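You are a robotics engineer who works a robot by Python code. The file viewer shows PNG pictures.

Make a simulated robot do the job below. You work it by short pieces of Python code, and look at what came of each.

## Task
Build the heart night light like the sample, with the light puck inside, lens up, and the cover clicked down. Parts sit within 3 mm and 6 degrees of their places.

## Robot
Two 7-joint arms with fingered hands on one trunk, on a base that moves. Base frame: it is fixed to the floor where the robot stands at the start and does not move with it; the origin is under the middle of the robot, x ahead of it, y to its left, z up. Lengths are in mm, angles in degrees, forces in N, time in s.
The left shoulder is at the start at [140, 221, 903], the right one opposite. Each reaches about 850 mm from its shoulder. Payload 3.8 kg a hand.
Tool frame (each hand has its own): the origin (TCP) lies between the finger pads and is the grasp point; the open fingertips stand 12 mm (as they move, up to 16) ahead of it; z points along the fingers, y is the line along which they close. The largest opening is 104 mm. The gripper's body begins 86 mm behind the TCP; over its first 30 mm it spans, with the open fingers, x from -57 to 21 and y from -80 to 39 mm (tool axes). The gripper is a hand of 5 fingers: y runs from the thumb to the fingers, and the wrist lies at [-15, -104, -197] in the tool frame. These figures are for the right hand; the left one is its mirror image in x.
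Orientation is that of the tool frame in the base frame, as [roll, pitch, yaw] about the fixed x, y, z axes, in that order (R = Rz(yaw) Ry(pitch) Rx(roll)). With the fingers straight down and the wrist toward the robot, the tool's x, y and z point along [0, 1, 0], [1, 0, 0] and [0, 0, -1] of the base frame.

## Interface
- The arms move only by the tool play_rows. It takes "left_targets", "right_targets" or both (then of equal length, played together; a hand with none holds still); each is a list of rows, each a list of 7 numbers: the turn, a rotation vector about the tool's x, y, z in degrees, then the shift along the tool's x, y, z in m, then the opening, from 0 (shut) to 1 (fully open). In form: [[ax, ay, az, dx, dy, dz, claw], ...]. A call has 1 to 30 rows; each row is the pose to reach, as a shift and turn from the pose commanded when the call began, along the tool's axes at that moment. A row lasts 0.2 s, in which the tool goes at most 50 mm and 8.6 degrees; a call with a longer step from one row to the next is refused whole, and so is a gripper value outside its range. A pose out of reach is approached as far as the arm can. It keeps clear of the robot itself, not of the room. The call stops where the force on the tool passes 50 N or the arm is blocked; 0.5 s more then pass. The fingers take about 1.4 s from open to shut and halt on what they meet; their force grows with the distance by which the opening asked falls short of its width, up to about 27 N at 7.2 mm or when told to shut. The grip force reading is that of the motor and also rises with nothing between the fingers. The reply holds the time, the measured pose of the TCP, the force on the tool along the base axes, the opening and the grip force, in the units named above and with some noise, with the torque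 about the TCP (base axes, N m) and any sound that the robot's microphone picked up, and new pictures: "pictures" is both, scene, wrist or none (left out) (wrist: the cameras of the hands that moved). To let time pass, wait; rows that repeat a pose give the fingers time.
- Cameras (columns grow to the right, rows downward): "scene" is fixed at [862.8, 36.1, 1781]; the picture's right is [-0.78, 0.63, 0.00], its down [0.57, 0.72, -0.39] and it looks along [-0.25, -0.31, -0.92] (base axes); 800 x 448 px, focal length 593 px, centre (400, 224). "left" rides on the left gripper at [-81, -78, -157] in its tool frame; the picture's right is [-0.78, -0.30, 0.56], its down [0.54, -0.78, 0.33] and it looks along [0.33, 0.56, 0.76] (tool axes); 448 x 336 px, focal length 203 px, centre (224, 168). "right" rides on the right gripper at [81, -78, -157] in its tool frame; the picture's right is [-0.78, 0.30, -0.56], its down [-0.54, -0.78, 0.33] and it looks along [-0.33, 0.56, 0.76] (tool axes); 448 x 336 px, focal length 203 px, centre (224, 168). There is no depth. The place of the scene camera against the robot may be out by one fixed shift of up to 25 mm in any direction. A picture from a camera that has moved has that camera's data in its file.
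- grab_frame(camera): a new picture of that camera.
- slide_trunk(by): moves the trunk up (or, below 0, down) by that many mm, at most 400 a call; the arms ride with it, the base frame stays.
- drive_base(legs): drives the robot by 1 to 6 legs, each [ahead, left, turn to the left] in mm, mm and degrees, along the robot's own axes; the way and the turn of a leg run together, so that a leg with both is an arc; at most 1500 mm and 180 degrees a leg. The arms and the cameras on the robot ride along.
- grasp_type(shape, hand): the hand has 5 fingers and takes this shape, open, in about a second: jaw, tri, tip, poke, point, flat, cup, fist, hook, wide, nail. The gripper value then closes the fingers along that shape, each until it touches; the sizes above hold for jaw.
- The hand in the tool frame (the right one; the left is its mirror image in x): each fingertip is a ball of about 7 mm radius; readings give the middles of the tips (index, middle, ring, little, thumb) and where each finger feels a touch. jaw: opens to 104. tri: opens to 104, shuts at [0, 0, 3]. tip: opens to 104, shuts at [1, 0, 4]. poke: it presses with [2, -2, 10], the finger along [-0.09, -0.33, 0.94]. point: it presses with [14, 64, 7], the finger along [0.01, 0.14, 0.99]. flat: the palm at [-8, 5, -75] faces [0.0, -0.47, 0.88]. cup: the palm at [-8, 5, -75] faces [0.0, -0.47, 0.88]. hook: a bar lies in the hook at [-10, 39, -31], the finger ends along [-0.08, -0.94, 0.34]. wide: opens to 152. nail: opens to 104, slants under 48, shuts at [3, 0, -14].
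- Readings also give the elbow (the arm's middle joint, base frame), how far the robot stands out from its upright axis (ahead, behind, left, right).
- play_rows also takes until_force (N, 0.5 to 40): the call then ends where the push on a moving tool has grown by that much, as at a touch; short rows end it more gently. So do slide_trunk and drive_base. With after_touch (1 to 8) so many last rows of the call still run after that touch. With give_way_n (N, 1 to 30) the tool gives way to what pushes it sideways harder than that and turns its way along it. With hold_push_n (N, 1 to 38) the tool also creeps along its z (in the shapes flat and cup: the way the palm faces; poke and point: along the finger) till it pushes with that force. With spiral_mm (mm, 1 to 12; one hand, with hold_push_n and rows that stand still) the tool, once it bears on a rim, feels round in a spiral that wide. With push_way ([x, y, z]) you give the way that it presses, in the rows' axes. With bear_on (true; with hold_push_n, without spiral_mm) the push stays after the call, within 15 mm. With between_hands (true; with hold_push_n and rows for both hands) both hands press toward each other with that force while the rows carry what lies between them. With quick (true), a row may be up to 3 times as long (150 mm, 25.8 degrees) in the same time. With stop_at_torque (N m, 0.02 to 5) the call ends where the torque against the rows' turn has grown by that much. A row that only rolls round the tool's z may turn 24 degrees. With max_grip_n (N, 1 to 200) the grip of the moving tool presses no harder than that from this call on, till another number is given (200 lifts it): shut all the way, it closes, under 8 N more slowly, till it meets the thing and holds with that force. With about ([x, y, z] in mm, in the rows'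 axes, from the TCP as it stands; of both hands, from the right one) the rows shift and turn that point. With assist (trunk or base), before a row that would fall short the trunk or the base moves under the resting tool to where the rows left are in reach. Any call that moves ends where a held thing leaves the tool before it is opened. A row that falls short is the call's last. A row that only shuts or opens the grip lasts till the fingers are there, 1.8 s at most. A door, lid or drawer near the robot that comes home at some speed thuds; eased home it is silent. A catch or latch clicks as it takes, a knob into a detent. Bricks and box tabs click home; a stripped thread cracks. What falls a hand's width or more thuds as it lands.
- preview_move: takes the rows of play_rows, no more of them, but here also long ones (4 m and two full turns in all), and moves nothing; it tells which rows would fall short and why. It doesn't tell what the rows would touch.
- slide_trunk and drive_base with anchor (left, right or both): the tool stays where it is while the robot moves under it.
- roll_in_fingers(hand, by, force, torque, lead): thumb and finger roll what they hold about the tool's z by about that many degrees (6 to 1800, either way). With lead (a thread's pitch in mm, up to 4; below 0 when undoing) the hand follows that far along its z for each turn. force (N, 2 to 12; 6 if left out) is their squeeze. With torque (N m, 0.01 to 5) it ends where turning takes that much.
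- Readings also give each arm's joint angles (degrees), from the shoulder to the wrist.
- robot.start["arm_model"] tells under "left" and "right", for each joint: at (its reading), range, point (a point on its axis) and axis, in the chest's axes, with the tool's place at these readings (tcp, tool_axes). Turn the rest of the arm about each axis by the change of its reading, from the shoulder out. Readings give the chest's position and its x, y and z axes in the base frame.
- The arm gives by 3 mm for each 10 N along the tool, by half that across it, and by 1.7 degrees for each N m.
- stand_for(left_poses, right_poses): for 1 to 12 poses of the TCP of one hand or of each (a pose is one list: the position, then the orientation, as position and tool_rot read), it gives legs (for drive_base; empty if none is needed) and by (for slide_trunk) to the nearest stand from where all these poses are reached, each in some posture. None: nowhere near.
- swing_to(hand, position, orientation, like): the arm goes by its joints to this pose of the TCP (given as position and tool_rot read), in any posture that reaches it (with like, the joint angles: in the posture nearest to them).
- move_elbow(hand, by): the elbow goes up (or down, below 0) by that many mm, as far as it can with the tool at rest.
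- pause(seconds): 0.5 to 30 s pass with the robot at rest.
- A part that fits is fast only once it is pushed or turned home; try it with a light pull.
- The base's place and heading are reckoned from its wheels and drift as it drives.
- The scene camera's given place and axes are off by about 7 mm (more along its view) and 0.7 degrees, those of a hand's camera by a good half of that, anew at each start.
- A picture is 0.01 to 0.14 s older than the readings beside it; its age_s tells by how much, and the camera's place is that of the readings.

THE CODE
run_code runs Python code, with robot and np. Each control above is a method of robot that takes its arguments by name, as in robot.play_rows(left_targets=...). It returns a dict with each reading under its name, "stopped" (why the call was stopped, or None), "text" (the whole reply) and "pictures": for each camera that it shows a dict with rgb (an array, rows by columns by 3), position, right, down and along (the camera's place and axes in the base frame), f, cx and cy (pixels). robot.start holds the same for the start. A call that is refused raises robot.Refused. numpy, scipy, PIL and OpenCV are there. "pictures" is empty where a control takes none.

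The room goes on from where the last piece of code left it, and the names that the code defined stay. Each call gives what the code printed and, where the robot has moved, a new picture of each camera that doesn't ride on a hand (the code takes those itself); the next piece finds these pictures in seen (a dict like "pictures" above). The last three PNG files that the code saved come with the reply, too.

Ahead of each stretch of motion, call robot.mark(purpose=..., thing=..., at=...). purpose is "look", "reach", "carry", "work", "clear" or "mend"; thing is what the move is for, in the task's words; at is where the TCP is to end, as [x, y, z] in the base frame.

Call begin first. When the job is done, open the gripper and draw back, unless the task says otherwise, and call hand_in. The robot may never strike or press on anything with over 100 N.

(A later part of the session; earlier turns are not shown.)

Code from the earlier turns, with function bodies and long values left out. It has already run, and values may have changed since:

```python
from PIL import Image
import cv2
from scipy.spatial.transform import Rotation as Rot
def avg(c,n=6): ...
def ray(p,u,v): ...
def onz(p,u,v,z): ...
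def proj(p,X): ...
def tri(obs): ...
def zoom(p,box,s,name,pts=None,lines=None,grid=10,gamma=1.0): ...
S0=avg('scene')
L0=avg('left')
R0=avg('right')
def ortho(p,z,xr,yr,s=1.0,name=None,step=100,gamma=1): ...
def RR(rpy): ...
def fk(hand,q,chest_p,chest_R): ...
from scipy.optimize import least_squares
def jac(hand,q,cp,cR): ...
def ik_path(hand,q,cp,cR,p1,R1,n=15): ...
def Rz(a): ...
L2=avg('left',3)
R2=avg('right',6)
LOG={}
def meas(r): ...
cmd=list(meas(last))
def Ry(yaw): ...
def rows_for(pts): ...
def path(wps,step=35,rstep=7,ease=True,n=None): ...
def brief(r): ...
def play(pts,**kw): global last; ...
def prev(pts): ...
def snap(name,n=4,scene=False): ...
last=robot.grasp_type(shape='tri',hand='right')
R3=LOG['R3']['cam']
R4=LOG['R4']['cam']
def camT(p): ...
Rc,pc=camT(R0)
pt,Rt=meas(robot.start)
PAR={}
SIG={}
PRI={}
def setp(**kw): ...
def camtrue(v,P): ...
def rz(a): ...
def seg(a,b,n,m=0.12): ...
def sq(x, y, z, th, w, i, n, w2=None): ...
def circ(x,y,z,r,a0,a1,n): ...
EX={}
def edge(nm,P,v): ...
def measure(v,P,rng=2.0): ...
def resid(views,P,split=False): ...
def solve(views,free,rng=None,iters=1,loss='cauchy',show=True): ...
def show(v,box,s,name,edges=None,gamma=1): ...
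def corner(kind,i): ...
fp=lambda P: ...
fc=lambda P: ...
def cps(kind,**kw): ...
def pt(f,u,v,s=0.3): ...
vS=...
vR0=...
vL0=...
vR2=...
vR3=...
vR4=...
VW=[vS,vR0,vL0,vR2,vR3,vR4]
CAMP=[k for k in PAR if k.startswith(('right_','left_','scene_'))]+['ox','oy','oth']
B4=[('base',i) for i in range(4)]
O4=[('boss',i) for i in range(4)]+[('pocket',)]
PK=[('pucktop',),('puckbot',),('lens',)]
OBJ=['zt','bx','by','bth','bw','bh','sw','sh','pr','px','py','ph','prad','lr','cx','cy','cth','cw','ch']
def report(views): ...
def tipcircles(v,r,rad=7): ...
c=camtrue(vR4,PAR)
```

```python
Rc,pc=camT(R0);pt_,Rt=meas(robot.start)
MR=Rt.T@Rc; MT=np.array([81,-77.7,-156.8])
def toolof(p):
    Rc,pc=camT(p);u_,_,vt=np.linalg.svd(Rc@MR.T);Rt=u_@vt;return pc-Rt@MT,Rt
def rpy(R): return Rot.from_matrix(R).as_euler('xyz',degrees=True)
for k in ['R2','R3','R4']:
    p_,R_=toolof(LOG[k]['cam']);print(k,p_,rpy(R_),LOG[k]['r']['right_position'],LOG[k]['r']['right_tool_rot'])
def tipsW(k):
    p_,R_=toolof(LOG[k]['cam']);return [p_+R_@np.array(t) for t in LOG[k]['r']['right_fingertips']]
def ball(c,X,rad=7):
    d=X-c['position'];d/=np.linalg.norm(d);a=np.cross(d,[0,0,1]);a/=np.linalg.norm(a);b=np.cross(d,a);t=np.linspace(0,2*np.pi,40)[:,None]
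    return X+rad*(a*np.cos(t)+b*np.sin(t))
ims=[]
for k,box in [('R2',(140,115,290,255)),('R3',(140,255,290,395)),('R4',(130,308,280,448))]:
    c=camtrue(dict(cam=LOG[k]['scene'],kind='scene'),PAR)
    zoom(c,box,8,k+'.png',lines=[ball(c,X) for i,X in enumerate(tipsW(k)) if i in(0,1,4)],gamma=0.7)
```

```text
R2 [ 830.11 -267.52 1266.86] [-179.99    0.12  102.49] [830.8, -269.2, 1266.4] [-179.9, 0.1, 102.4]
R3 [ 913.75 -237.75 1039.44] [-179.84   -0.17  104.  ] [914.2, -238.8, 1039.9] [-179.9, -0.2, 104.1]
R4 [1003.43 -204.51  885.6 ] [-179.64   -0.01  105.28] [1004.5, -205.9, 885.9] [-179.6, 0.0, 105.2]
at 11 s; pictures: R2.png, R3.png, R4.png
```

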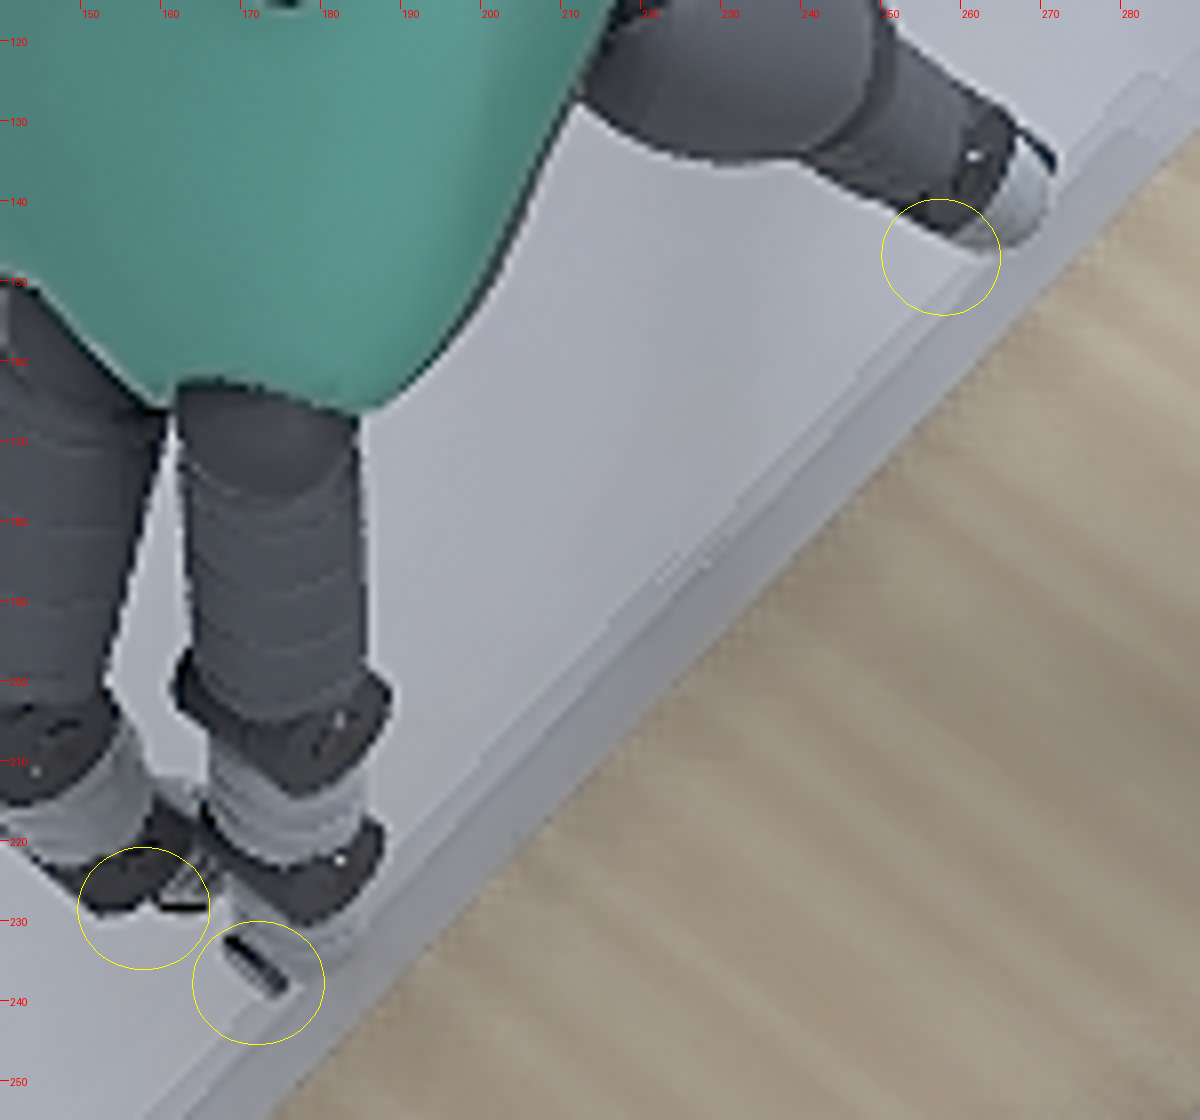

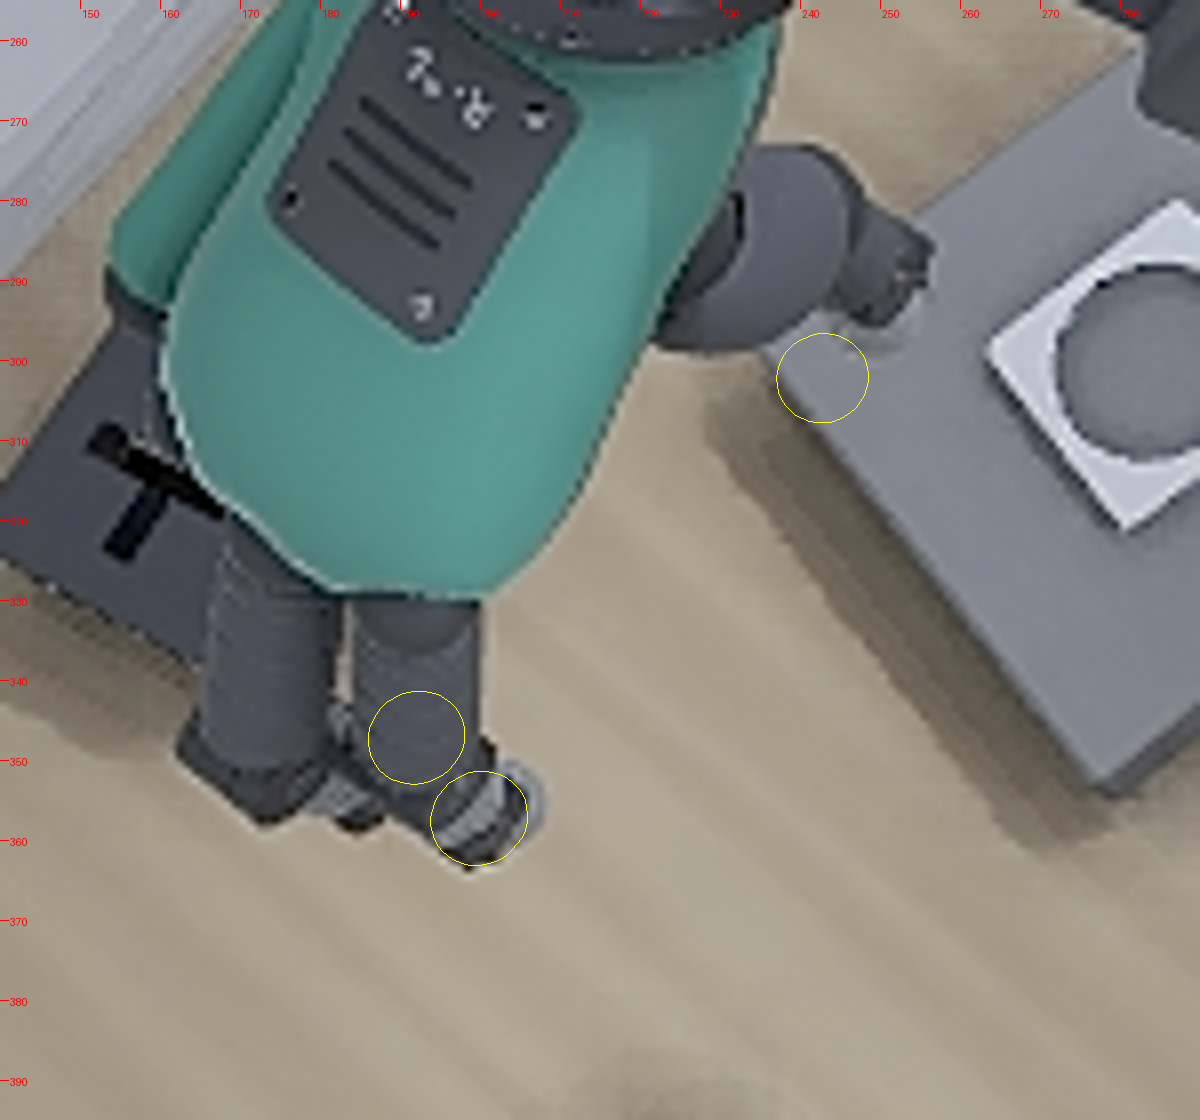

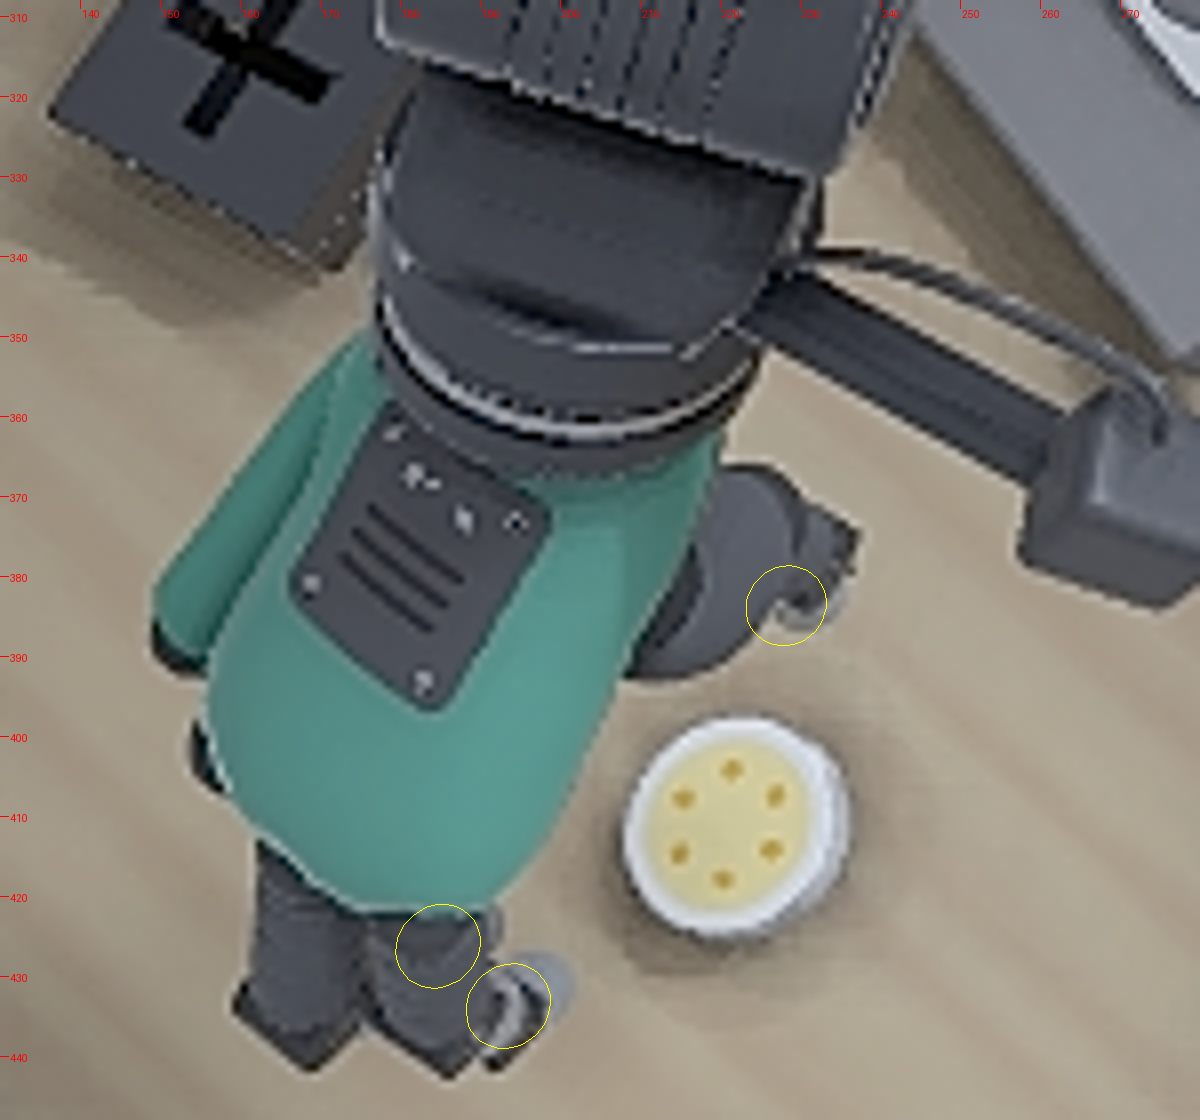

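```python
def cst(X): return lambda P:np.array(X)
T4=tipsW('R4');T2=tipsW('R2')
vT4=dict(name='T4',cam=R4,kind='right',edges=[],pts=pt(cst(T4[0]),223.5,173.8,0.8)+pt(cst(T4[1]),235.8,182.3,0.8)+pt(cst(T4[4]),202.3,255.7,1.2))
vTS=dict(name='TS',cam=S0,kind='scene',edges=[],pts=pt(cst(T4[0]),196.6,432,0.8)+pt(cst(T4[4]),231,382,0.8)+pt(cst(T2[4]),263.7,139.2,1.5))
PK=[('pucktop',),('puckbot',)]
for v in VW: v['edges']=[e for e in v['edges'] if e!=('lens',)]
OBJ.remove('lr')
PRI['bh']=20;SIG['bh']=1.5
VW2=VW+[vT4,vTS]
solve(VW2,CAMP+OBJ,rng=1.5,iters=2,loss=None)
solve(VW2,CAMP+OBJ,rng=1.5,iters=1)
for k,e in resid([vT4,vTS],PAR,True).items(): print(k,e)
```

```text
right_t0=2.96±0.45  right_r0=-0.13±0.10  right_t1=-4.36±0.62  right_r1=-0.27±0.03  right_t2=5.20±1.36  right_r2=-0.35±0.16  left_t0=2.14±2.13  left_r0=-0.25±0.17  left_t1=1.19±2.12  left_r1=0.46±0.21  left_t2=-2.53±2.18  left_r2=0.03±0.24  scene_t0=5.22±2.67  scene_r0=0.39±0.19  scene_t1=5.88±3.02  scene_r1=0.06±0.20  scene_t2=19.73±2.28  scene_r2=-0.58±0.14  ox=3.04±0.93  oy=-4.85±1.60  oth=0.36±0.13  zt=801.42±1.36  bx=834.04±0.78  by=-287.00±0.78  bth=2.63±0.19  bw=59.27±0.11  bh=22.56±0.50  sw=25.05±0.07  sh=7.14±0.36  pr=20.42±0.07  px=1007.20±0.74  py=-207.02±0.60  ph=12.04±0.49  prad=19.47±0.12  cx=1002.31±0.96  cy=-388.45±0.79  cth=25.05±0.32  cw=29.14±0.10  ch=29.78±0.30
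right_t0=3.07±0.51  right_r0=-0.18±0.11  right_t1=-4.79±0.66  right_r1=-0.25±0.03  right_t2=3.68±1.49  right_r2=-0.31±0.17  left_t0=2.21±2.14  left_r0=-0.14±0.18  left_t1=0.96±2.19  left_r1=0.37±0.22  left_t2=-1.66±2.23  left_r2=0.14±0.25  scene_t0=4.48±2.97  scene_r0=0.15±0.26  scene_t1=1.35±4.47  scene_r1=0.16±0.22  scene_t2=18.52±2.51  scene_r2=-0.53±0.16  ox=2.83±1.06  oy=-4.60±1.78  oth=0.35±0.15  zt=802.46±1.50  bx=833.29±0.86  by=-286.72±0.84  bth=2.48±0.22  bw=59.29±0.13  bh=22.00±0.62  sw=25.06±0.08  sh=7.78±0.47  pr=20.43±0.08  px=1006.78±0.82  py=-206.81±0.67  ph=11.33±0.56  prad=19.72±0.15  cx=1001.49±1.04  cy=-388.40±0.88  cth=24.95±0.35  cw=29.17±0.11  ch=29.85±0.35
('T4', (np.float64(223.5), np.float64(173.8))) [0.14 0.12]
('T4', (np.float64(235.8), np.float64(182.3))) [0.19 0.3 ]
('T4', (np.float64(202.3), np.float64(255.7))) [-1.05  0.15]
('TS', (np.float64(196.6), np.float64(432.0))) [-0.55  0.42]
('TS', (np.float64(231.0), np.float64(382.0))) [-0.17  0.46]
('TS', (np.float64(263.7), np.float64(139.2))) [-0.7   5.24]
at 11 s; pictures: none, as the robot has not moved
```

```python
def sync():
    p=robot.grab_frame(camera='right')['pictures']['right'];cmd[:]=toolof(p);print(' sync',cmd[0],rpy(cmd[1]));return cmd[0].copy(),cmd[1].copy()
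sync()
Rg=Ry(105);G=np.array([PAR['px'],PAR['py'],0])-Rg@[-0.5,0.7,0]
robot.mark(purpose='reach',thing='light puck',at=[G[0],G[1],816])
r=play(path([([G[0],G[1],850],Rg,0.53),([G[0],G[1],822],Rg,0.52)],step=18))
p=snap('R5',6,True);sync()
v=dict(name='R5',cam=p,kind='right',edges=PK)
zoom(camtrue(v,PAR),(160,150,270,280),9,'a.png',lines=[edge(nm,PAR,v)[0] for nm in PK]+[ball(camtrue(v,PAR),X) for i,X in enumerate(tipsW('R5')) if i in(0,1,4)])
```

```text
sync [1003.43 -204.51  885.6 ] [-179.64   -0.01  105.28]
t 12.2 stopped None
 pos [1008.1, -210.4, 821.7] rot [179.7, 0.2, 104.8] F [-0.1, 0.0, 0.3] T [0.02, 0.04, 0.0] w 53.9 g 0.1
 q [-46.3, 135.2, 30.6, 81.8, 98.7, -25.3, 31.7] elbow uvz [ 520. -535. 1170.] chest [319.7, -18.0, 1086.9]
  right_fingertips: [[8.0, 34.1, 4.3], [-9.3, 34.5, 3.5], [-25.0, -6.7, -55.2], [-36.6, -8.3, -62.0], [-0.6, -35.4, 3.4]]
  right joints allow a turn about the tool's z of: [70.0, 0.0]
 sync [1007.23 -208.39  820.78] [179.65   0.07 104.75]
at 12 s; pictures: scene, a.png
```

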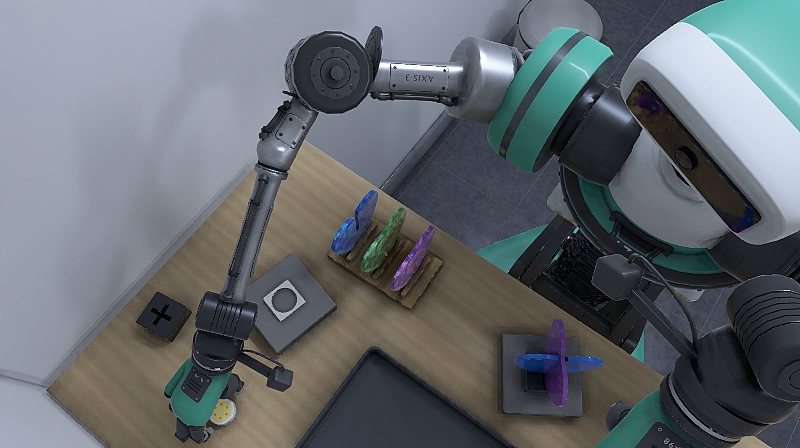

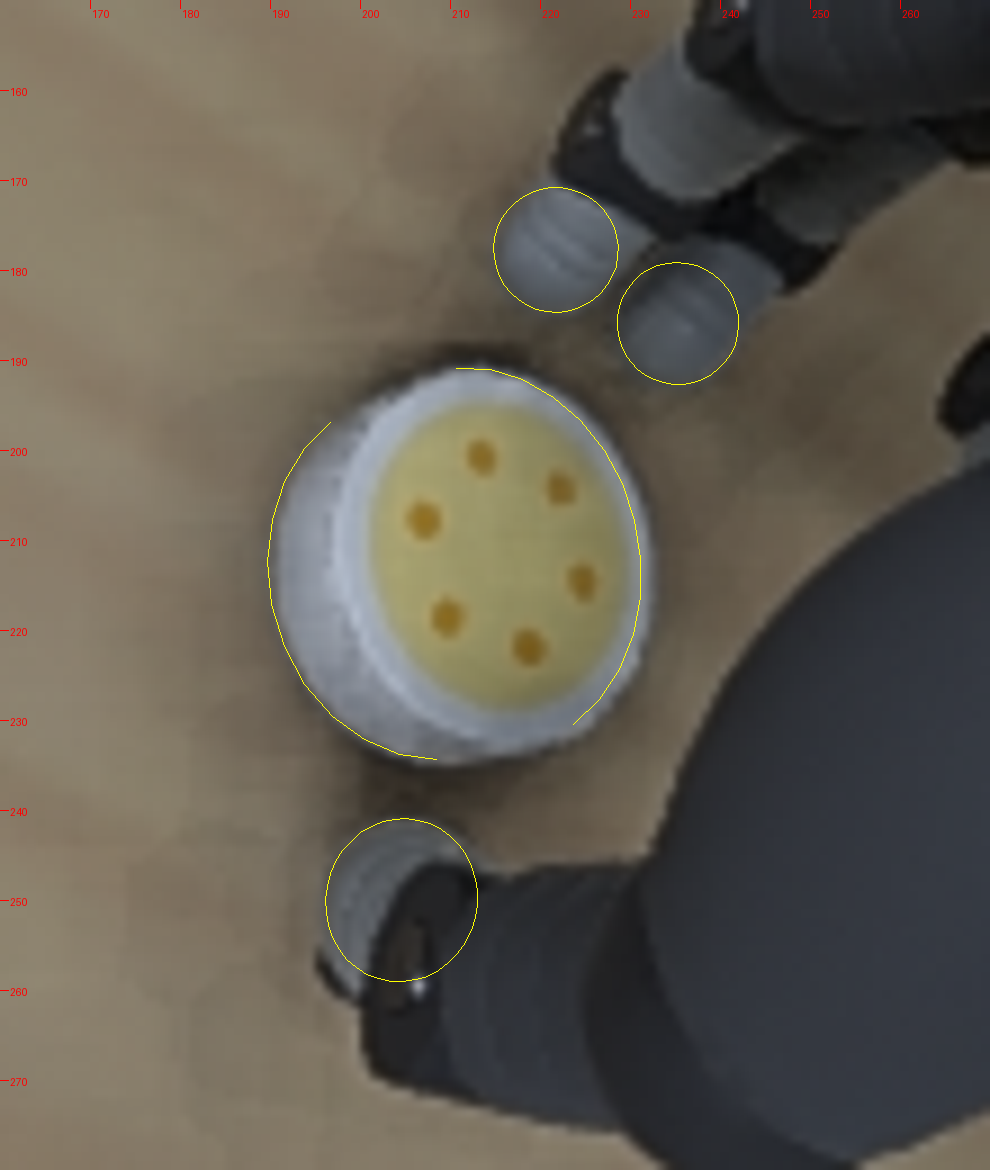

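```python
for k in ['R2','R3','R4','R5']: print(k,LOG[k]['r']['left_position'],LOG[k]['r']['left_tool_rot'],LOG[k]['r']['left_joint angles'])
pl=robot.grab_frame(camera='left')['pictures']['left'];print(pl['position'],pl['along'],L2['position'],L2['along'])
R5=LOG['R5']['cam']
vR5=dict(name='R5',cam=R5,kind='right',edges=PK,pts=pt(fp,215.7,211.4))
T5=tipsW('R5')
vT5=dict(name='T5',cam=R5,kind='right',edges=[],pts=pt(cst(T5[0]),221.6,177.8,0.8)+pt(cst(T5[1]),235.2,185.8,0.8)+pt(cst(T5[4]),204,250.2,1.2))
vTS['pts']=vTS['pts'][:2]
VW2=VW+[vR5,vT4,vT5,vTS]
solve(VW2,CAMP+OBJ,rng=2,iters=2,loss=None)
solve(VW2,CAMP+OBJ,rng=1.5,iters=1)
report(VW2)
for k,e in resid(VW2,PAR,True).items():
    if not isinstance(k[1][0],str) and k[0] in('R3','R4','R5','T4','T5','TS'): print(k[0],e)
```

```text
R2 [719.4, 131.3, 1186.5] [-179.9, 0.0, 102.5] [124.2, 28.4, -59.2, 101.1, 80.0, -115.0, 66.8]
R3 [720.3, 130.3, 1187.8] [-179.8, 0.0, 102.5] [124.2, 28.4, -59.2, 101.1, 80.0, -115.0, 66.8]
R4 [720.1, 130.3, 1187.9] [-179.9, 0.0, 102.5] [124.2, 28.4, -59.2, 101.1, 80.0, -115.0, 66.8]
R5 [720.6, 130.4, 1187.7] [-179.8, 0.0, 102.5] [124.2, 28.4, -59.2, 101.1, 80.0, -115.0, 66.8]
[ 661.3   34.6 1343.3] [ 0.47  0.44 -0.76] [ 660.4   35.6 1344.2] [ 0.47  0.45 -0.76]
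right_t0=3.00±0.35  right_r0=0.03±0.08  right_t1=-4.02±0.50  right_r1=-0.25±0.03  right_t2=4.22±1.27  right_r2=-0.66±0.14  left_t0=1.96±2.12  left_r0=-0.29±0.16  left_t1=1.88±2.11  left_r1=0.39±0.21  left_t2=-3.42±2.17  left_r2=-0.10±0.23  scene_t0=8.34±3.52  scene_r0=0.11±0.24  scene_t1=-0.74±4.13  scene_r1=-0.24±0.23  scene_t2=22.81±2.23  scene_r2=-0.94±0.13  ox=5.79±0.83  oy=-4.59±1.51  oth=0.12±0.12  zt=803.80±1.19  bx=834.23±0.74  by=-287.74±0.70  bth=2.96±0.18  bw=59.14±0.10  bh=21.97±0.51  sw=24.90±0.07  sh=6.88±0.36  pr=20.40±0.07  px=1006.27±0.69  py=-207.06±0.50  ph=12.82±0.40  prad=19.16±0.10  cx=1002.76±0.90  cy=-387.67±0.68  cth=25.40±0.31  cw=29.11±0.09  ch=29.47±0.28
right_t0=3.04±0.38  right_r0=-0.01±0.09  right_t1=-4.27±0.54  right_r1=-0.23±0.03  right_t2=3.22±1.41  right_r2=-0.58±0.15  left_t0=2.01±2.13  left_r0=-0.13±0.17  left_t1=1.38±2.19  left_r1=0.32±0.22  left_t2=-1.92±2.25  left_r2=0.10±0.25  scene_t0=7.68±3.90  scene_r0=0.02±0.28  scene_t1=-2.08±4.73  scene_r1=-0.14±0.26  scene_t2=22.02±2.50  scene_r2=-0.76±0.15  ox=4.94±0.97  oy=-5.53±1.76  oth=0.27±0.15  zt=804.28±1.32  bx=833.65±0.84  by=-287.24±0.77  bth=2.77±0.20  bw=59.13±0.12  bh=21.73±0.62  sw=24.98±0.07  sh=7.80±0.48  pr=20.37±0.08  px=1006.05±0.80  py=-206.93±0.56  ph=12.32±0.49  prad=19.37±0.14  cx=1001.98±1.01  cy=-387.87±0.77  cth=25.20±0.34  cw=29.20±0.11  ch=29.39±0.35
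S base0:-0.12/0.25(14); base2:-0.30/0.10(14); base3:+0.17/0.05(14); baseb1:+0.10/0.04(10); boss0:-0.14/0.06(10); boss1:+0.10/0.06(10); boss2:+0.16/0.04(10); boss3:-0.01/0.03(10); pocket:-0.06/0.12(30); pucktop:+0.02/0.19(14); puckbot:+0.31/0.74(11); cov2:-0.08/0.07(10); cov3:-0.02/0.04(10); covb1:+0.05/0.03(10); cov0:+0.16/0.51(10)
R0 base0:-0.60/0.10(14); base1:+0.03/0.37(13); base3:+0.22/0.27(14); baseb2:-0.52/0.00(1); boss0:-0.12/0.03(8); boss1:+0.15/0.03(10); boss2:-0.14/0.08(7); boss3:-0.04/0.04(10); pocket:+0.17/0.20(27); pucktop:+0.21/0.09(14); puckbot:+0.18/0.39(11)
L0 pucktop:+0.14/0.07(12); puckbot:+0.30/0.25(12)
R2 base0:-0.15/0.05(14); base1:+0.36/0.09(14); base2:-0.10/0.19(14); base3:+0.10/0.33(14); boss0:-0.24/0.05(10); boss1:+0.01/0.08(10); boss2:+0.10/0.06(10); boss3:-0.06/0.02(10); pocket:+0.08/0.12(30); pucktop:-0.07/0.09(14); puckbot:+0.44/0.25(12); cov0:+0.24/0.12(10); cov3:+0.03/0.13(10); covb1:+0.17/0.07(10)
R3 base0:+0.01/0.08(14); base2:-0.75/0.13(4); base3:+0.08/0.33(10); boss0:+0.02/0.06(10); boss1:+0.05/0.06(10); boss2:-0.05/0.05(10); boss3:+0.00/0.04(10); pocket:-0.04/0.14(30); pucktop:+0.16/0.14(14); puckbot:-0.18/0.53(12)
R4 pucktop:-0.10/0.31(14); puckbot:-0.10/0.44(11); cov0:-0.20/0.12(10); cov3:+0.11/0.12(8); covb1:-0.29/0.14(10); cov1:+0.16/0.11(8)
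R5 pucktop:-0.26/0.22(14); puckbot:+0.13/0.37(12)
T4 
T5 
TS 
R3 [-0.15 -0.39]
R3 [-0.04  0.31]
R3 [0.05 0.41]
R3 [0.41 0.18]
R3 [-0.34  0.81]
R3 [-0.33  0.39]
R3 [0.15 0.16]
R3 [0.49 0.08]
R4 [0.11 0.57]
R4 [0.21 1.03]
R4 [ 0.21 -0.56]
R4 [0.77 0.27]
R4 [ 0.1  -0.38]
R5 [-0.23 -0.02]
T4 [0.09 0.19]
T4 [0.07 0.42]
T4 [-1.44 -0.14]
T5 [ 0.12 -0.02]
T5 [-0.03  0.22]
T5 [ 0.28 -0.57]
TS [-0.91  0.92]
TS [-0.27  1.01]
at 12 s; pictures: none, as the robot has not moved
```

```python
G=np.array([1005.4,-206.6,0]);p0=cmd[0].copy();Rg=cmd[1].copy()
pts=[]
for i in range(1,10):
    f=min(1,i/2);pts.append((np.array([p0[0]+(G[0]-p0[0])*f,p0[1]+(G[1]-p0[1])*f,p0[2]-1.1*i]),Rg,0.52))
r=play(pts,until_force=2)
p=snap('R6',4,True);sync()
```

```text
t 14.3 stopped None
 pos [1004.4, -206.8, 811.8] rot [179.5, 0.1, 104.6] F [0.6, -1.0, 0.5] T [0.03, -0.02, -0.01] w 53.9 g 0.1
 q [-46.8, 135.8, 29.7, 82.4, 97.0, -24.0, 34.1] elbow uvz [ 522. -530. 1170.] chest [319.6, -18.0, 1086.9]
  right_fingertips: [[8.0, 34.1, 4.3], [-9.3, 34.5, 3.5], [-25.0, -6.7, -55.2], [-36.6, -8.3, -62.0], [-0.6, -35.4, 3.4]]
  right_touch: [-, [-13.2, 34.2, 12.5], -, -, -]
  right joints allow a turn about the tool's z of: [70.0, 0.0]
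 sync [1004.34 -206.76  812.27] [179.58   0.14 104.73]
at 14 s; pictures: scene
```

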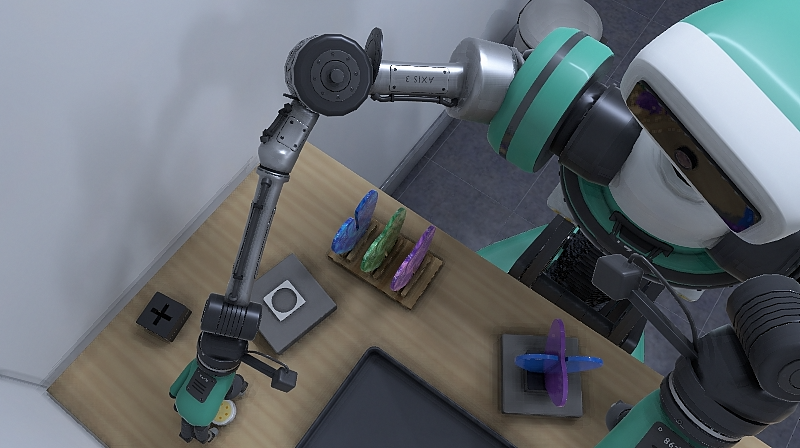

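```python
p0=cmd[0].copy();Rg=cmd[1].copy()
tg=p0+[0.6,0,2.8]
r=play([(tg,Rg,0.52),(tg,Rg,0.0)],max_grip_n=9)
p=snap('R7',4,True);sync()
v=dict(name='R7',cam=p,kind='right',edges=PK)
zoom(camtrue(v,PAR),(160,150,270,280),9,'a.png',lines=[edge(nm,PAR,v)[0] for nm in PK]+[ball(camtrue(v,PAR),X) for i,X in enumerate(tipsW('R7')) if i in(0,1,4)])
```

```text
t 15.8 stopped None
 pos [1004.5, -207.1, 815.4] rot [179.5, 0.1, 104.6] F [0.3, -0.9, -0.1] T [-0.01, -0.01, -0.01] w 33.7 g 6.3
 q [-46.6, 135.7, 29.9, 82.3, 97.4, -24.3, 33.7] elbow uvz [ 521. -528. 1168.] chest [319.6, -18.0, 1086.9]
  right_fingertips: [[8.7, 20.8, 4.4], [-8.5, 22.8, 3.5], [-25.0, -6.7, -55.2], [-36.6, -8.3, -62.0], [-0.6, -28.9, 3.1]]
  right_touch: [[6.7, 14.7, 4.3], [-6.8, 15.9, 3.6], -, -, [-0.4, -22.6, 3.6]]
  right joints allow a turn about the tool's z of: [70.0, 0.0]
 sync [1004.42 -205.43  815.03] [179.54   0.07 104.73]
at 16 s; pictures: scene, a.png
```

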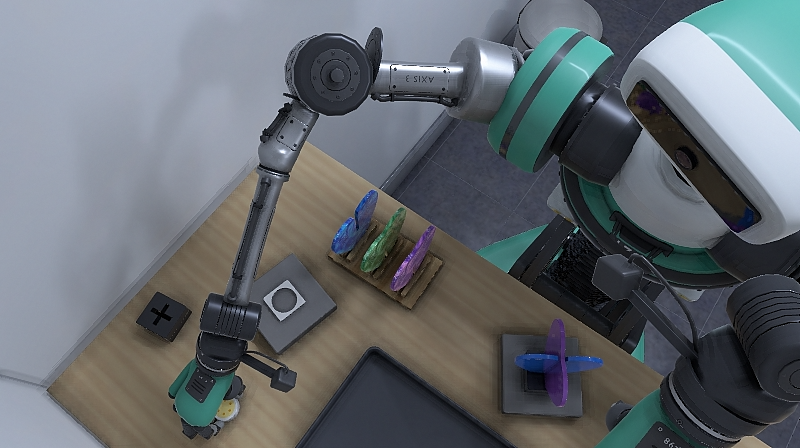

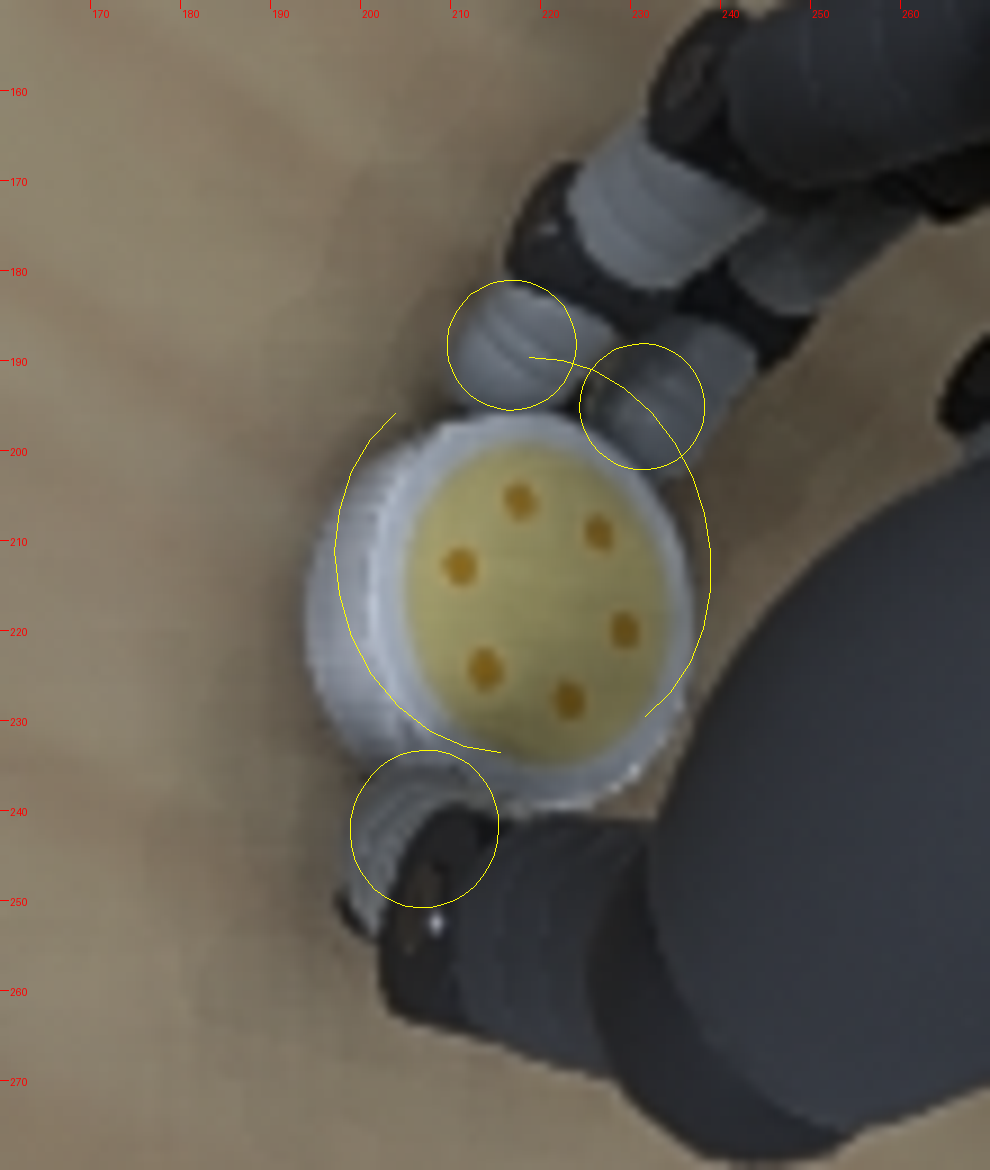

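```python
ks=['R3','R4','R5','R6','R7']
Ms=[meas(LOG[k]['r'])[1].T@camT(LOG[k]['cam'])[0] for k in ks]+[meas(robot.start)[1].T@camT(R0)[0]]
MR=Rot.from_matrix(Ms).mean().as_matrix()
Ts=np.array([meas(LOG[k]['r'])[1].T@(LOG[k]['cam']['position']-meas(LOG[k]['r'])[0]) for k in ks]);print(Ts)
MT=np.array([81.7,-78.1,-156.9])
def fuse(p,r):
    p1,R1_=toolof(p);p2,R2_=meas(r)
    return 0.15*p1+0.85*p2,Rot.from_matrix([R1_,R2_]).mean().as_matrix()
def camfrom(p,pose):
    Rc=pose[1]@MR
    return dict(p,position=pose[0]+pose[1]@MT,right=Rc[:,0],down=Rc[:,1],along=Rc[:,2],pose=pose)
def snap(name,n=4,scene=True):
    p=avg('right',n);p=camfrom(p,fuse(p,last));LOG[name]=dict(cam=p,r=last)
    if scene: LOG[name]['scene']=avg('scene',n)
    print(' pose',name,p['pose'][0],rpy(p['pose'][1]));return p
for k in ks: LOG[k]['cam']=camfrom(LOG[k]['cam'],fuse(LOG[k]['cam'],LOG[k]['r']))
R2f=camfrom(R2,fuse(R2,dict(right_position=[831.0,-267.6,1267.2],right_tool_rot=[-179.9,0.1,102.4])))
vR0['cam']=camfrom(R0,fuse(R0,robot.start));vR2['cam']=R2f
vR3['cam']=LOG['R3']['cam'];vR4['cam']=vT4['cam']=LOG['R4']['cam'];vR5['cam']=vT5['cam']=LOG['R5']['cam']
def tipsW(k):
    p_,R_=LOG[k]['cam']['pose'];return [p_+R_@np.array(t) for t in LOG[k]['r']['right_fingertips']]
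T4=tipsW('R4');T5=tipsW('R5')
vT4['pts']=pt(cst(T4[0]),223.5,173.8,0.8)+pt(cst(T4[1]),235.8,182.3,0.8)+pt(cst(T4[4]),202.3,255.7,1.2)
vT5['pts']=pt(cst(T5[0]),221.6,177.8,0.8)+pt(cst(T5[1]),235.2,185.8,0.8)+pt(cst(T5[4]),204,250.2,1.2)
vTS['pts']=pt(cst(T4[0]),196.6,432,0.8)+pt(cst(T4[4]),231,382,0.8)
vR6=dict(name='R6',cam=LOG['R6']['cam'],kind='right',edges=PK)
PRI['zt']=800.8;SIG['zt']=0.8
VW2=VW+[vR5,vR6,vT4,vT5,vTS]
solve(VW2,CAMP+OBJ,rng=2,iters=2,loss=None,show=False)
solve(VW2,CAMP+OBJ,rng=1.5,iters=2)
report(VW2)
cmd[:]=LOG['R7']['cam']['pose']
Rp=Ry(95);hp=np.array([0,-3,0.])
B=np.array([PAR['bx'],PAR['by'],0])-Rp@hp
zb=PAR['zt']+PAR['bh']+PAR['sh'];print(B,zb)
robot.mark(purpose='carry',thing='light puck',at=[B[0],B[1],839])
p0=cmd[0].copy()
r=play(path([(p0+[0,0,25],cmd[1],0),(p0+[-35,-15,62],Ry(102),0),([B[0]+30,B[1]+14,885],Ry(97),0),([B[0],B[1],868],Rp,0)],step=28))
p=snap('R8',6)
Image.fromarray(p['rgb']).resize((1344,1008),Image.BICUBIC).save('a.png')
```

```text
[[  82.34  -77.58 -156.38]
 [  82.5   -78.57 -156.46]
 [  82.88  -78.09 -156.  ]
 [  80.98  -77.7  -157.33]
 [  82.36  -77.45 -156.53]]
right_t0=3.10±0.37  right_r0=-0.24±0.08  right_t1=-4.60±0.48  right_r1=-0.07±0.03  right_t2=5.87±0.91  right_r2=-0.36±0.15  left_t0=2.71±2.13  left_r0=-0.09±0.17  left_t1=1.09±2.18  left_r1=0.45±0.22  left_t2=-1.98±2.22  left_r2=0.20±0.25  scene_t0=6.60±3.77  scene_r0=-0.02±0.27  scene_t1=-1.33±4.56  scene_r1=-0.11±0.25  scene_t2=21.35±2.30  scene_r2=-0.46±0.14  ox=4.48±0.93  oy=-4.71±1.73  oth=0.37±0.15  zt=801.50±0.67  bx=834.90±0.66  by=-288.52±0.68  bth=2.46±0.20  bw=59.21±0.12  bh=22.56±0.61  sw=25.03±0.07  sh=7.66±0.46  pr=20.41±0.08  px=1008.41±0.54  py=-208.88±0.44  ph=11.80±0.45  prad=19.69±0.13  cx=1003.22±0.83  cy=-390.63±0.62  cth=24.90±0.33  cw=29.21±0.11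  ch=29.89±0.31
S base0:-0.16/0.25(14); base2:-0.35/0.10(14); base3:+0.16/0.05(14); baseb1:+0.13/0.04(10); boss0:-0.14/0.06(10); boss1:+0.06/0.06(10); boss2:+0.14/0.04(10); boss3:-0.01/0.03(10); pocket:-0.07/0.12(30); pucktop:+0.04/0.12(14); puckbot:+0.24/0.57(10); cov2:-0.08/0.08(10); cov3:-0.01/0.04(10); covb1:+0.05/0.03(10); cov0:+0.05/0.49(10)
R0 base0:-0.52/0.11(14); base1:+0.05/0.36(13); base3:+0.24/0.27(14); baseb2:-0.37/0.00(1); boss0:-0.08/0.03(8); boss1:+0.16/0.03(10); boss2:-0.17/0.10(7); boss3:-0.02/0.05(10); pocket:+0.13/0.35(28); pucktop:+0.19/0.08(14); puckbot:+0.10/0.16(10)
L0 pucktop:+0.10/0.10(14); puckbot:+0.26/0.25(12)
R2 base0:-0.15/0.05(14); base1:+0.31/0.10(14); base2:-0.06/0.20(14); base3:+0.15/0.32(14); boss0:-0.26/0.05(10); boss1:-0.03/0.08(10); boss2:+0.15/0.06(10); boss3:-0.01/0.03(10); pocket:+0.09/0.13(30); pucktop:-0.00/0.06(14); puckbot:+0.49/0.26(12); cov0:+0.29/0.12(10); cov3:+0.15/0.13(10); covb1:+0.08/0.07(10)
R3 base0:+0.01/0.07(14); base2:-0.81/0.12(4); base3:+0.06/0.32(10); boss0:+0.03/0.06(10); boss1:+0.08/0.06(10); boss2:-0.07/0.04(10); boss3:-0.03/0.04(10); pocket:-0.04/0.15(30); pucktop:+0.19/0.11(14); puckbot:-0.07/0.53(12)
R4 pucktop:-0.17/0.24(14); puckbot:+0.11/0.42(11); cov0:-0.17/0.13(10); cov3:+0.01/0.12(8); covb1:-0.14/0.14(10); cov1:+0.09/0.11(8)
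R5 pucktop:-0.71/0.55(11); puckbot:+0.60/0.64(10)
R6 pucktop:-0.05/0.14(14); puckbot:-0.14/0.33(12)
T4 
T5 
TS 
[ 837.88 -288.26    0.  ] 831.720528364077
t 18.5 stopped None
 pos [838.7, -287.9, 867.9] rot [179.8, -0.2, 95.2] F [-0.3, -0.4, -0.4] T [-0.01, 0.01, -0.01] w 31.0 g 8.4
 q [18.1, 112.9, -18.0, 124.7, 70.8, -40.1, 54.5] elbow uvz [ 336. -603. 1181.] chest [318.3, -19.2, 1086.8]
  right_fingertips: [[8.6, 20.3, 3.9], [-8.5, 22.8, 3.5], [-25.2, -4.7, -64.7], [-37.3, -6.2, -69.4], [0.5, -27.2, 2.3]]
  right_touch: [[6.2, 15.8, 4.1], [-7.7, 16.7, 4.2], -, -, [-1.3, -22.0, 3.9]]
  right joints allow a turn about the tool's z of: [150.0, -200.0]
 pose R8 [ 838.66 -288.05  868.02] [179.8   -0.16  95.21]
at 18 s; pictures: scene, a.png
```

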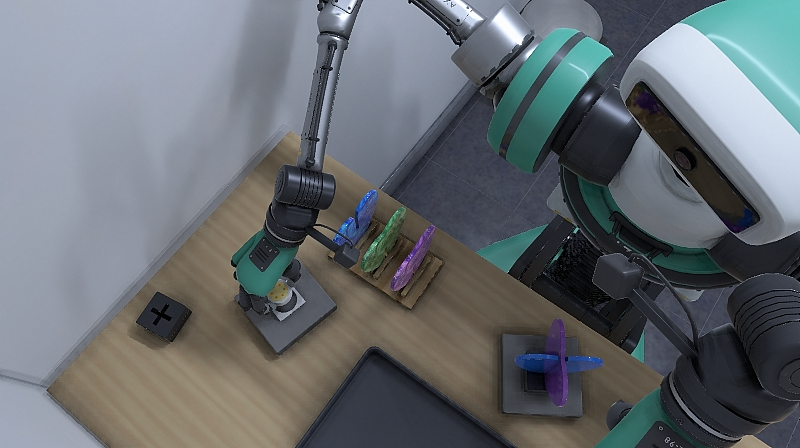

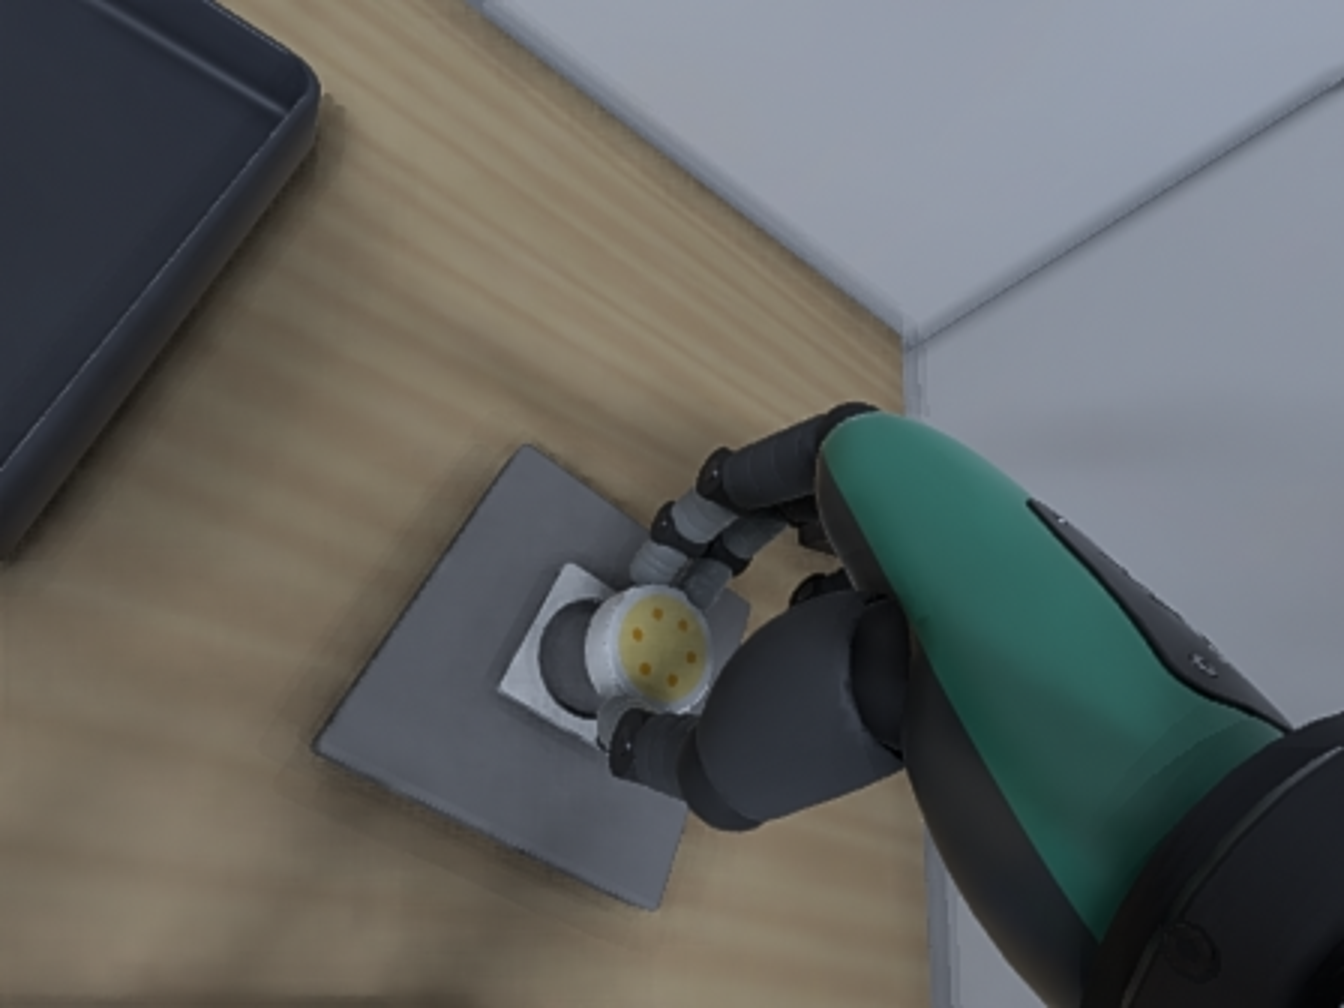

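```python
def camtrue(v,P):
    p=v['cam'];k=v['kind'];Rc,pc=camT(p)
    pc=pc+Rc@np.array([P[f'{k}_t{i}'] for i in range(3)])
    Rc=Rc@Rot.from_rotvec([P[f'{k}_r{i}'] for i in range(3)],degrees=True).as_matrix()
    if v.get('pre'):
        Z=rz(P['oth']);o=np.array([284,-25,0.]);pc=Z@(pc-o)+o+[P['ox'],P['oy'],0];Rc=Z@Rc
    n=v.get('dv')
    if n: pc=pc+[P[n+'_x'],P[n+'_y'],P[n+'_z']]
    return dict(p,right=Rc[:,0],down=Rc[:,1],along=Rc[:,2],position=pc)
DV=[]
def adddv(v,n,s=0.25):
    v['dv']=n
    if n+'_x' not in PAR:
        setp(**{n+'_'+a:(0,s) for a in 'xyz'});DV.extend(n+'_'+a for a in 'xyz')
def toolpose(n,P):
    p_,R_=LOG[n]['cam']['pose'];return p_+[P.get(n+'_'+a,0) for a in 'xyz'],R_
for v in (vR2,vR3,vR4,vR5,vR6): adddv(v,v['name'],0.2)
# held puck: centre of top face in tool frame, tilt
setp(hx=(0,3),hy=(-3,3),hz=(2,3),ha=(0,3),hb=(0,3),ledr=(11.5,1),leda=(0,30),ledz=(0.5,0.5))
def heldT(n,P,pre='h'):
    p_,R_=toolpose(n,P)
    return p_+R_@[P[pre+'x'],P[pre+'y'],P[pre+'z']], R_@Rot.from_rotvec([P[pre+'a'],P[pre+'b'],0],degrees=True).as_matrix()@np.diag([1,-1,-1.])
def e_hp(nm,P,v):
    o,R_=heldT(v['at'],P);X,X2=circ(0,0,-P['ph'] if nm[1]=='b' else 0,P['prad'],nm[2],nm[3],nm[4])
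    return X@R_.T+o,X2@R_.T+o
EX['hp']=e_hp
R8=LOG['R8']['cam'];S8=LOG['R8']['scene']
vR8=dict(name='R8',cam=R8,kind='right',at='R8',edges=[('boss',1),('boss',2),('base',0),('base',2),('baseb',1),('pocketp',60,190),('hp','t',95,300,20),('hp','b',-30,50,12)]);adddv(vR8,'R8',0.2)
EX['pocketp']=lambda nm,P,v:circ(P['bx'],P['by'],P['zt']+P['bh']+P['sh'],P['pr'],nm[1],nm[2],14)
vS8=dict(name='S8',cam=S8,kind='scene',at='R8',edges=[('hp','t',0,360,30),('hp','b',0,360,30),('pocket',)])
show(vR8,(150,170,260,270),11,'a.png')
show(vS8,(245,265,315,335),15,'b.png')
zoom(S8,(245,265,315,335),15,'c.png')
```

```text
at 18 s; pictures: a.png, b.png, c.png
```

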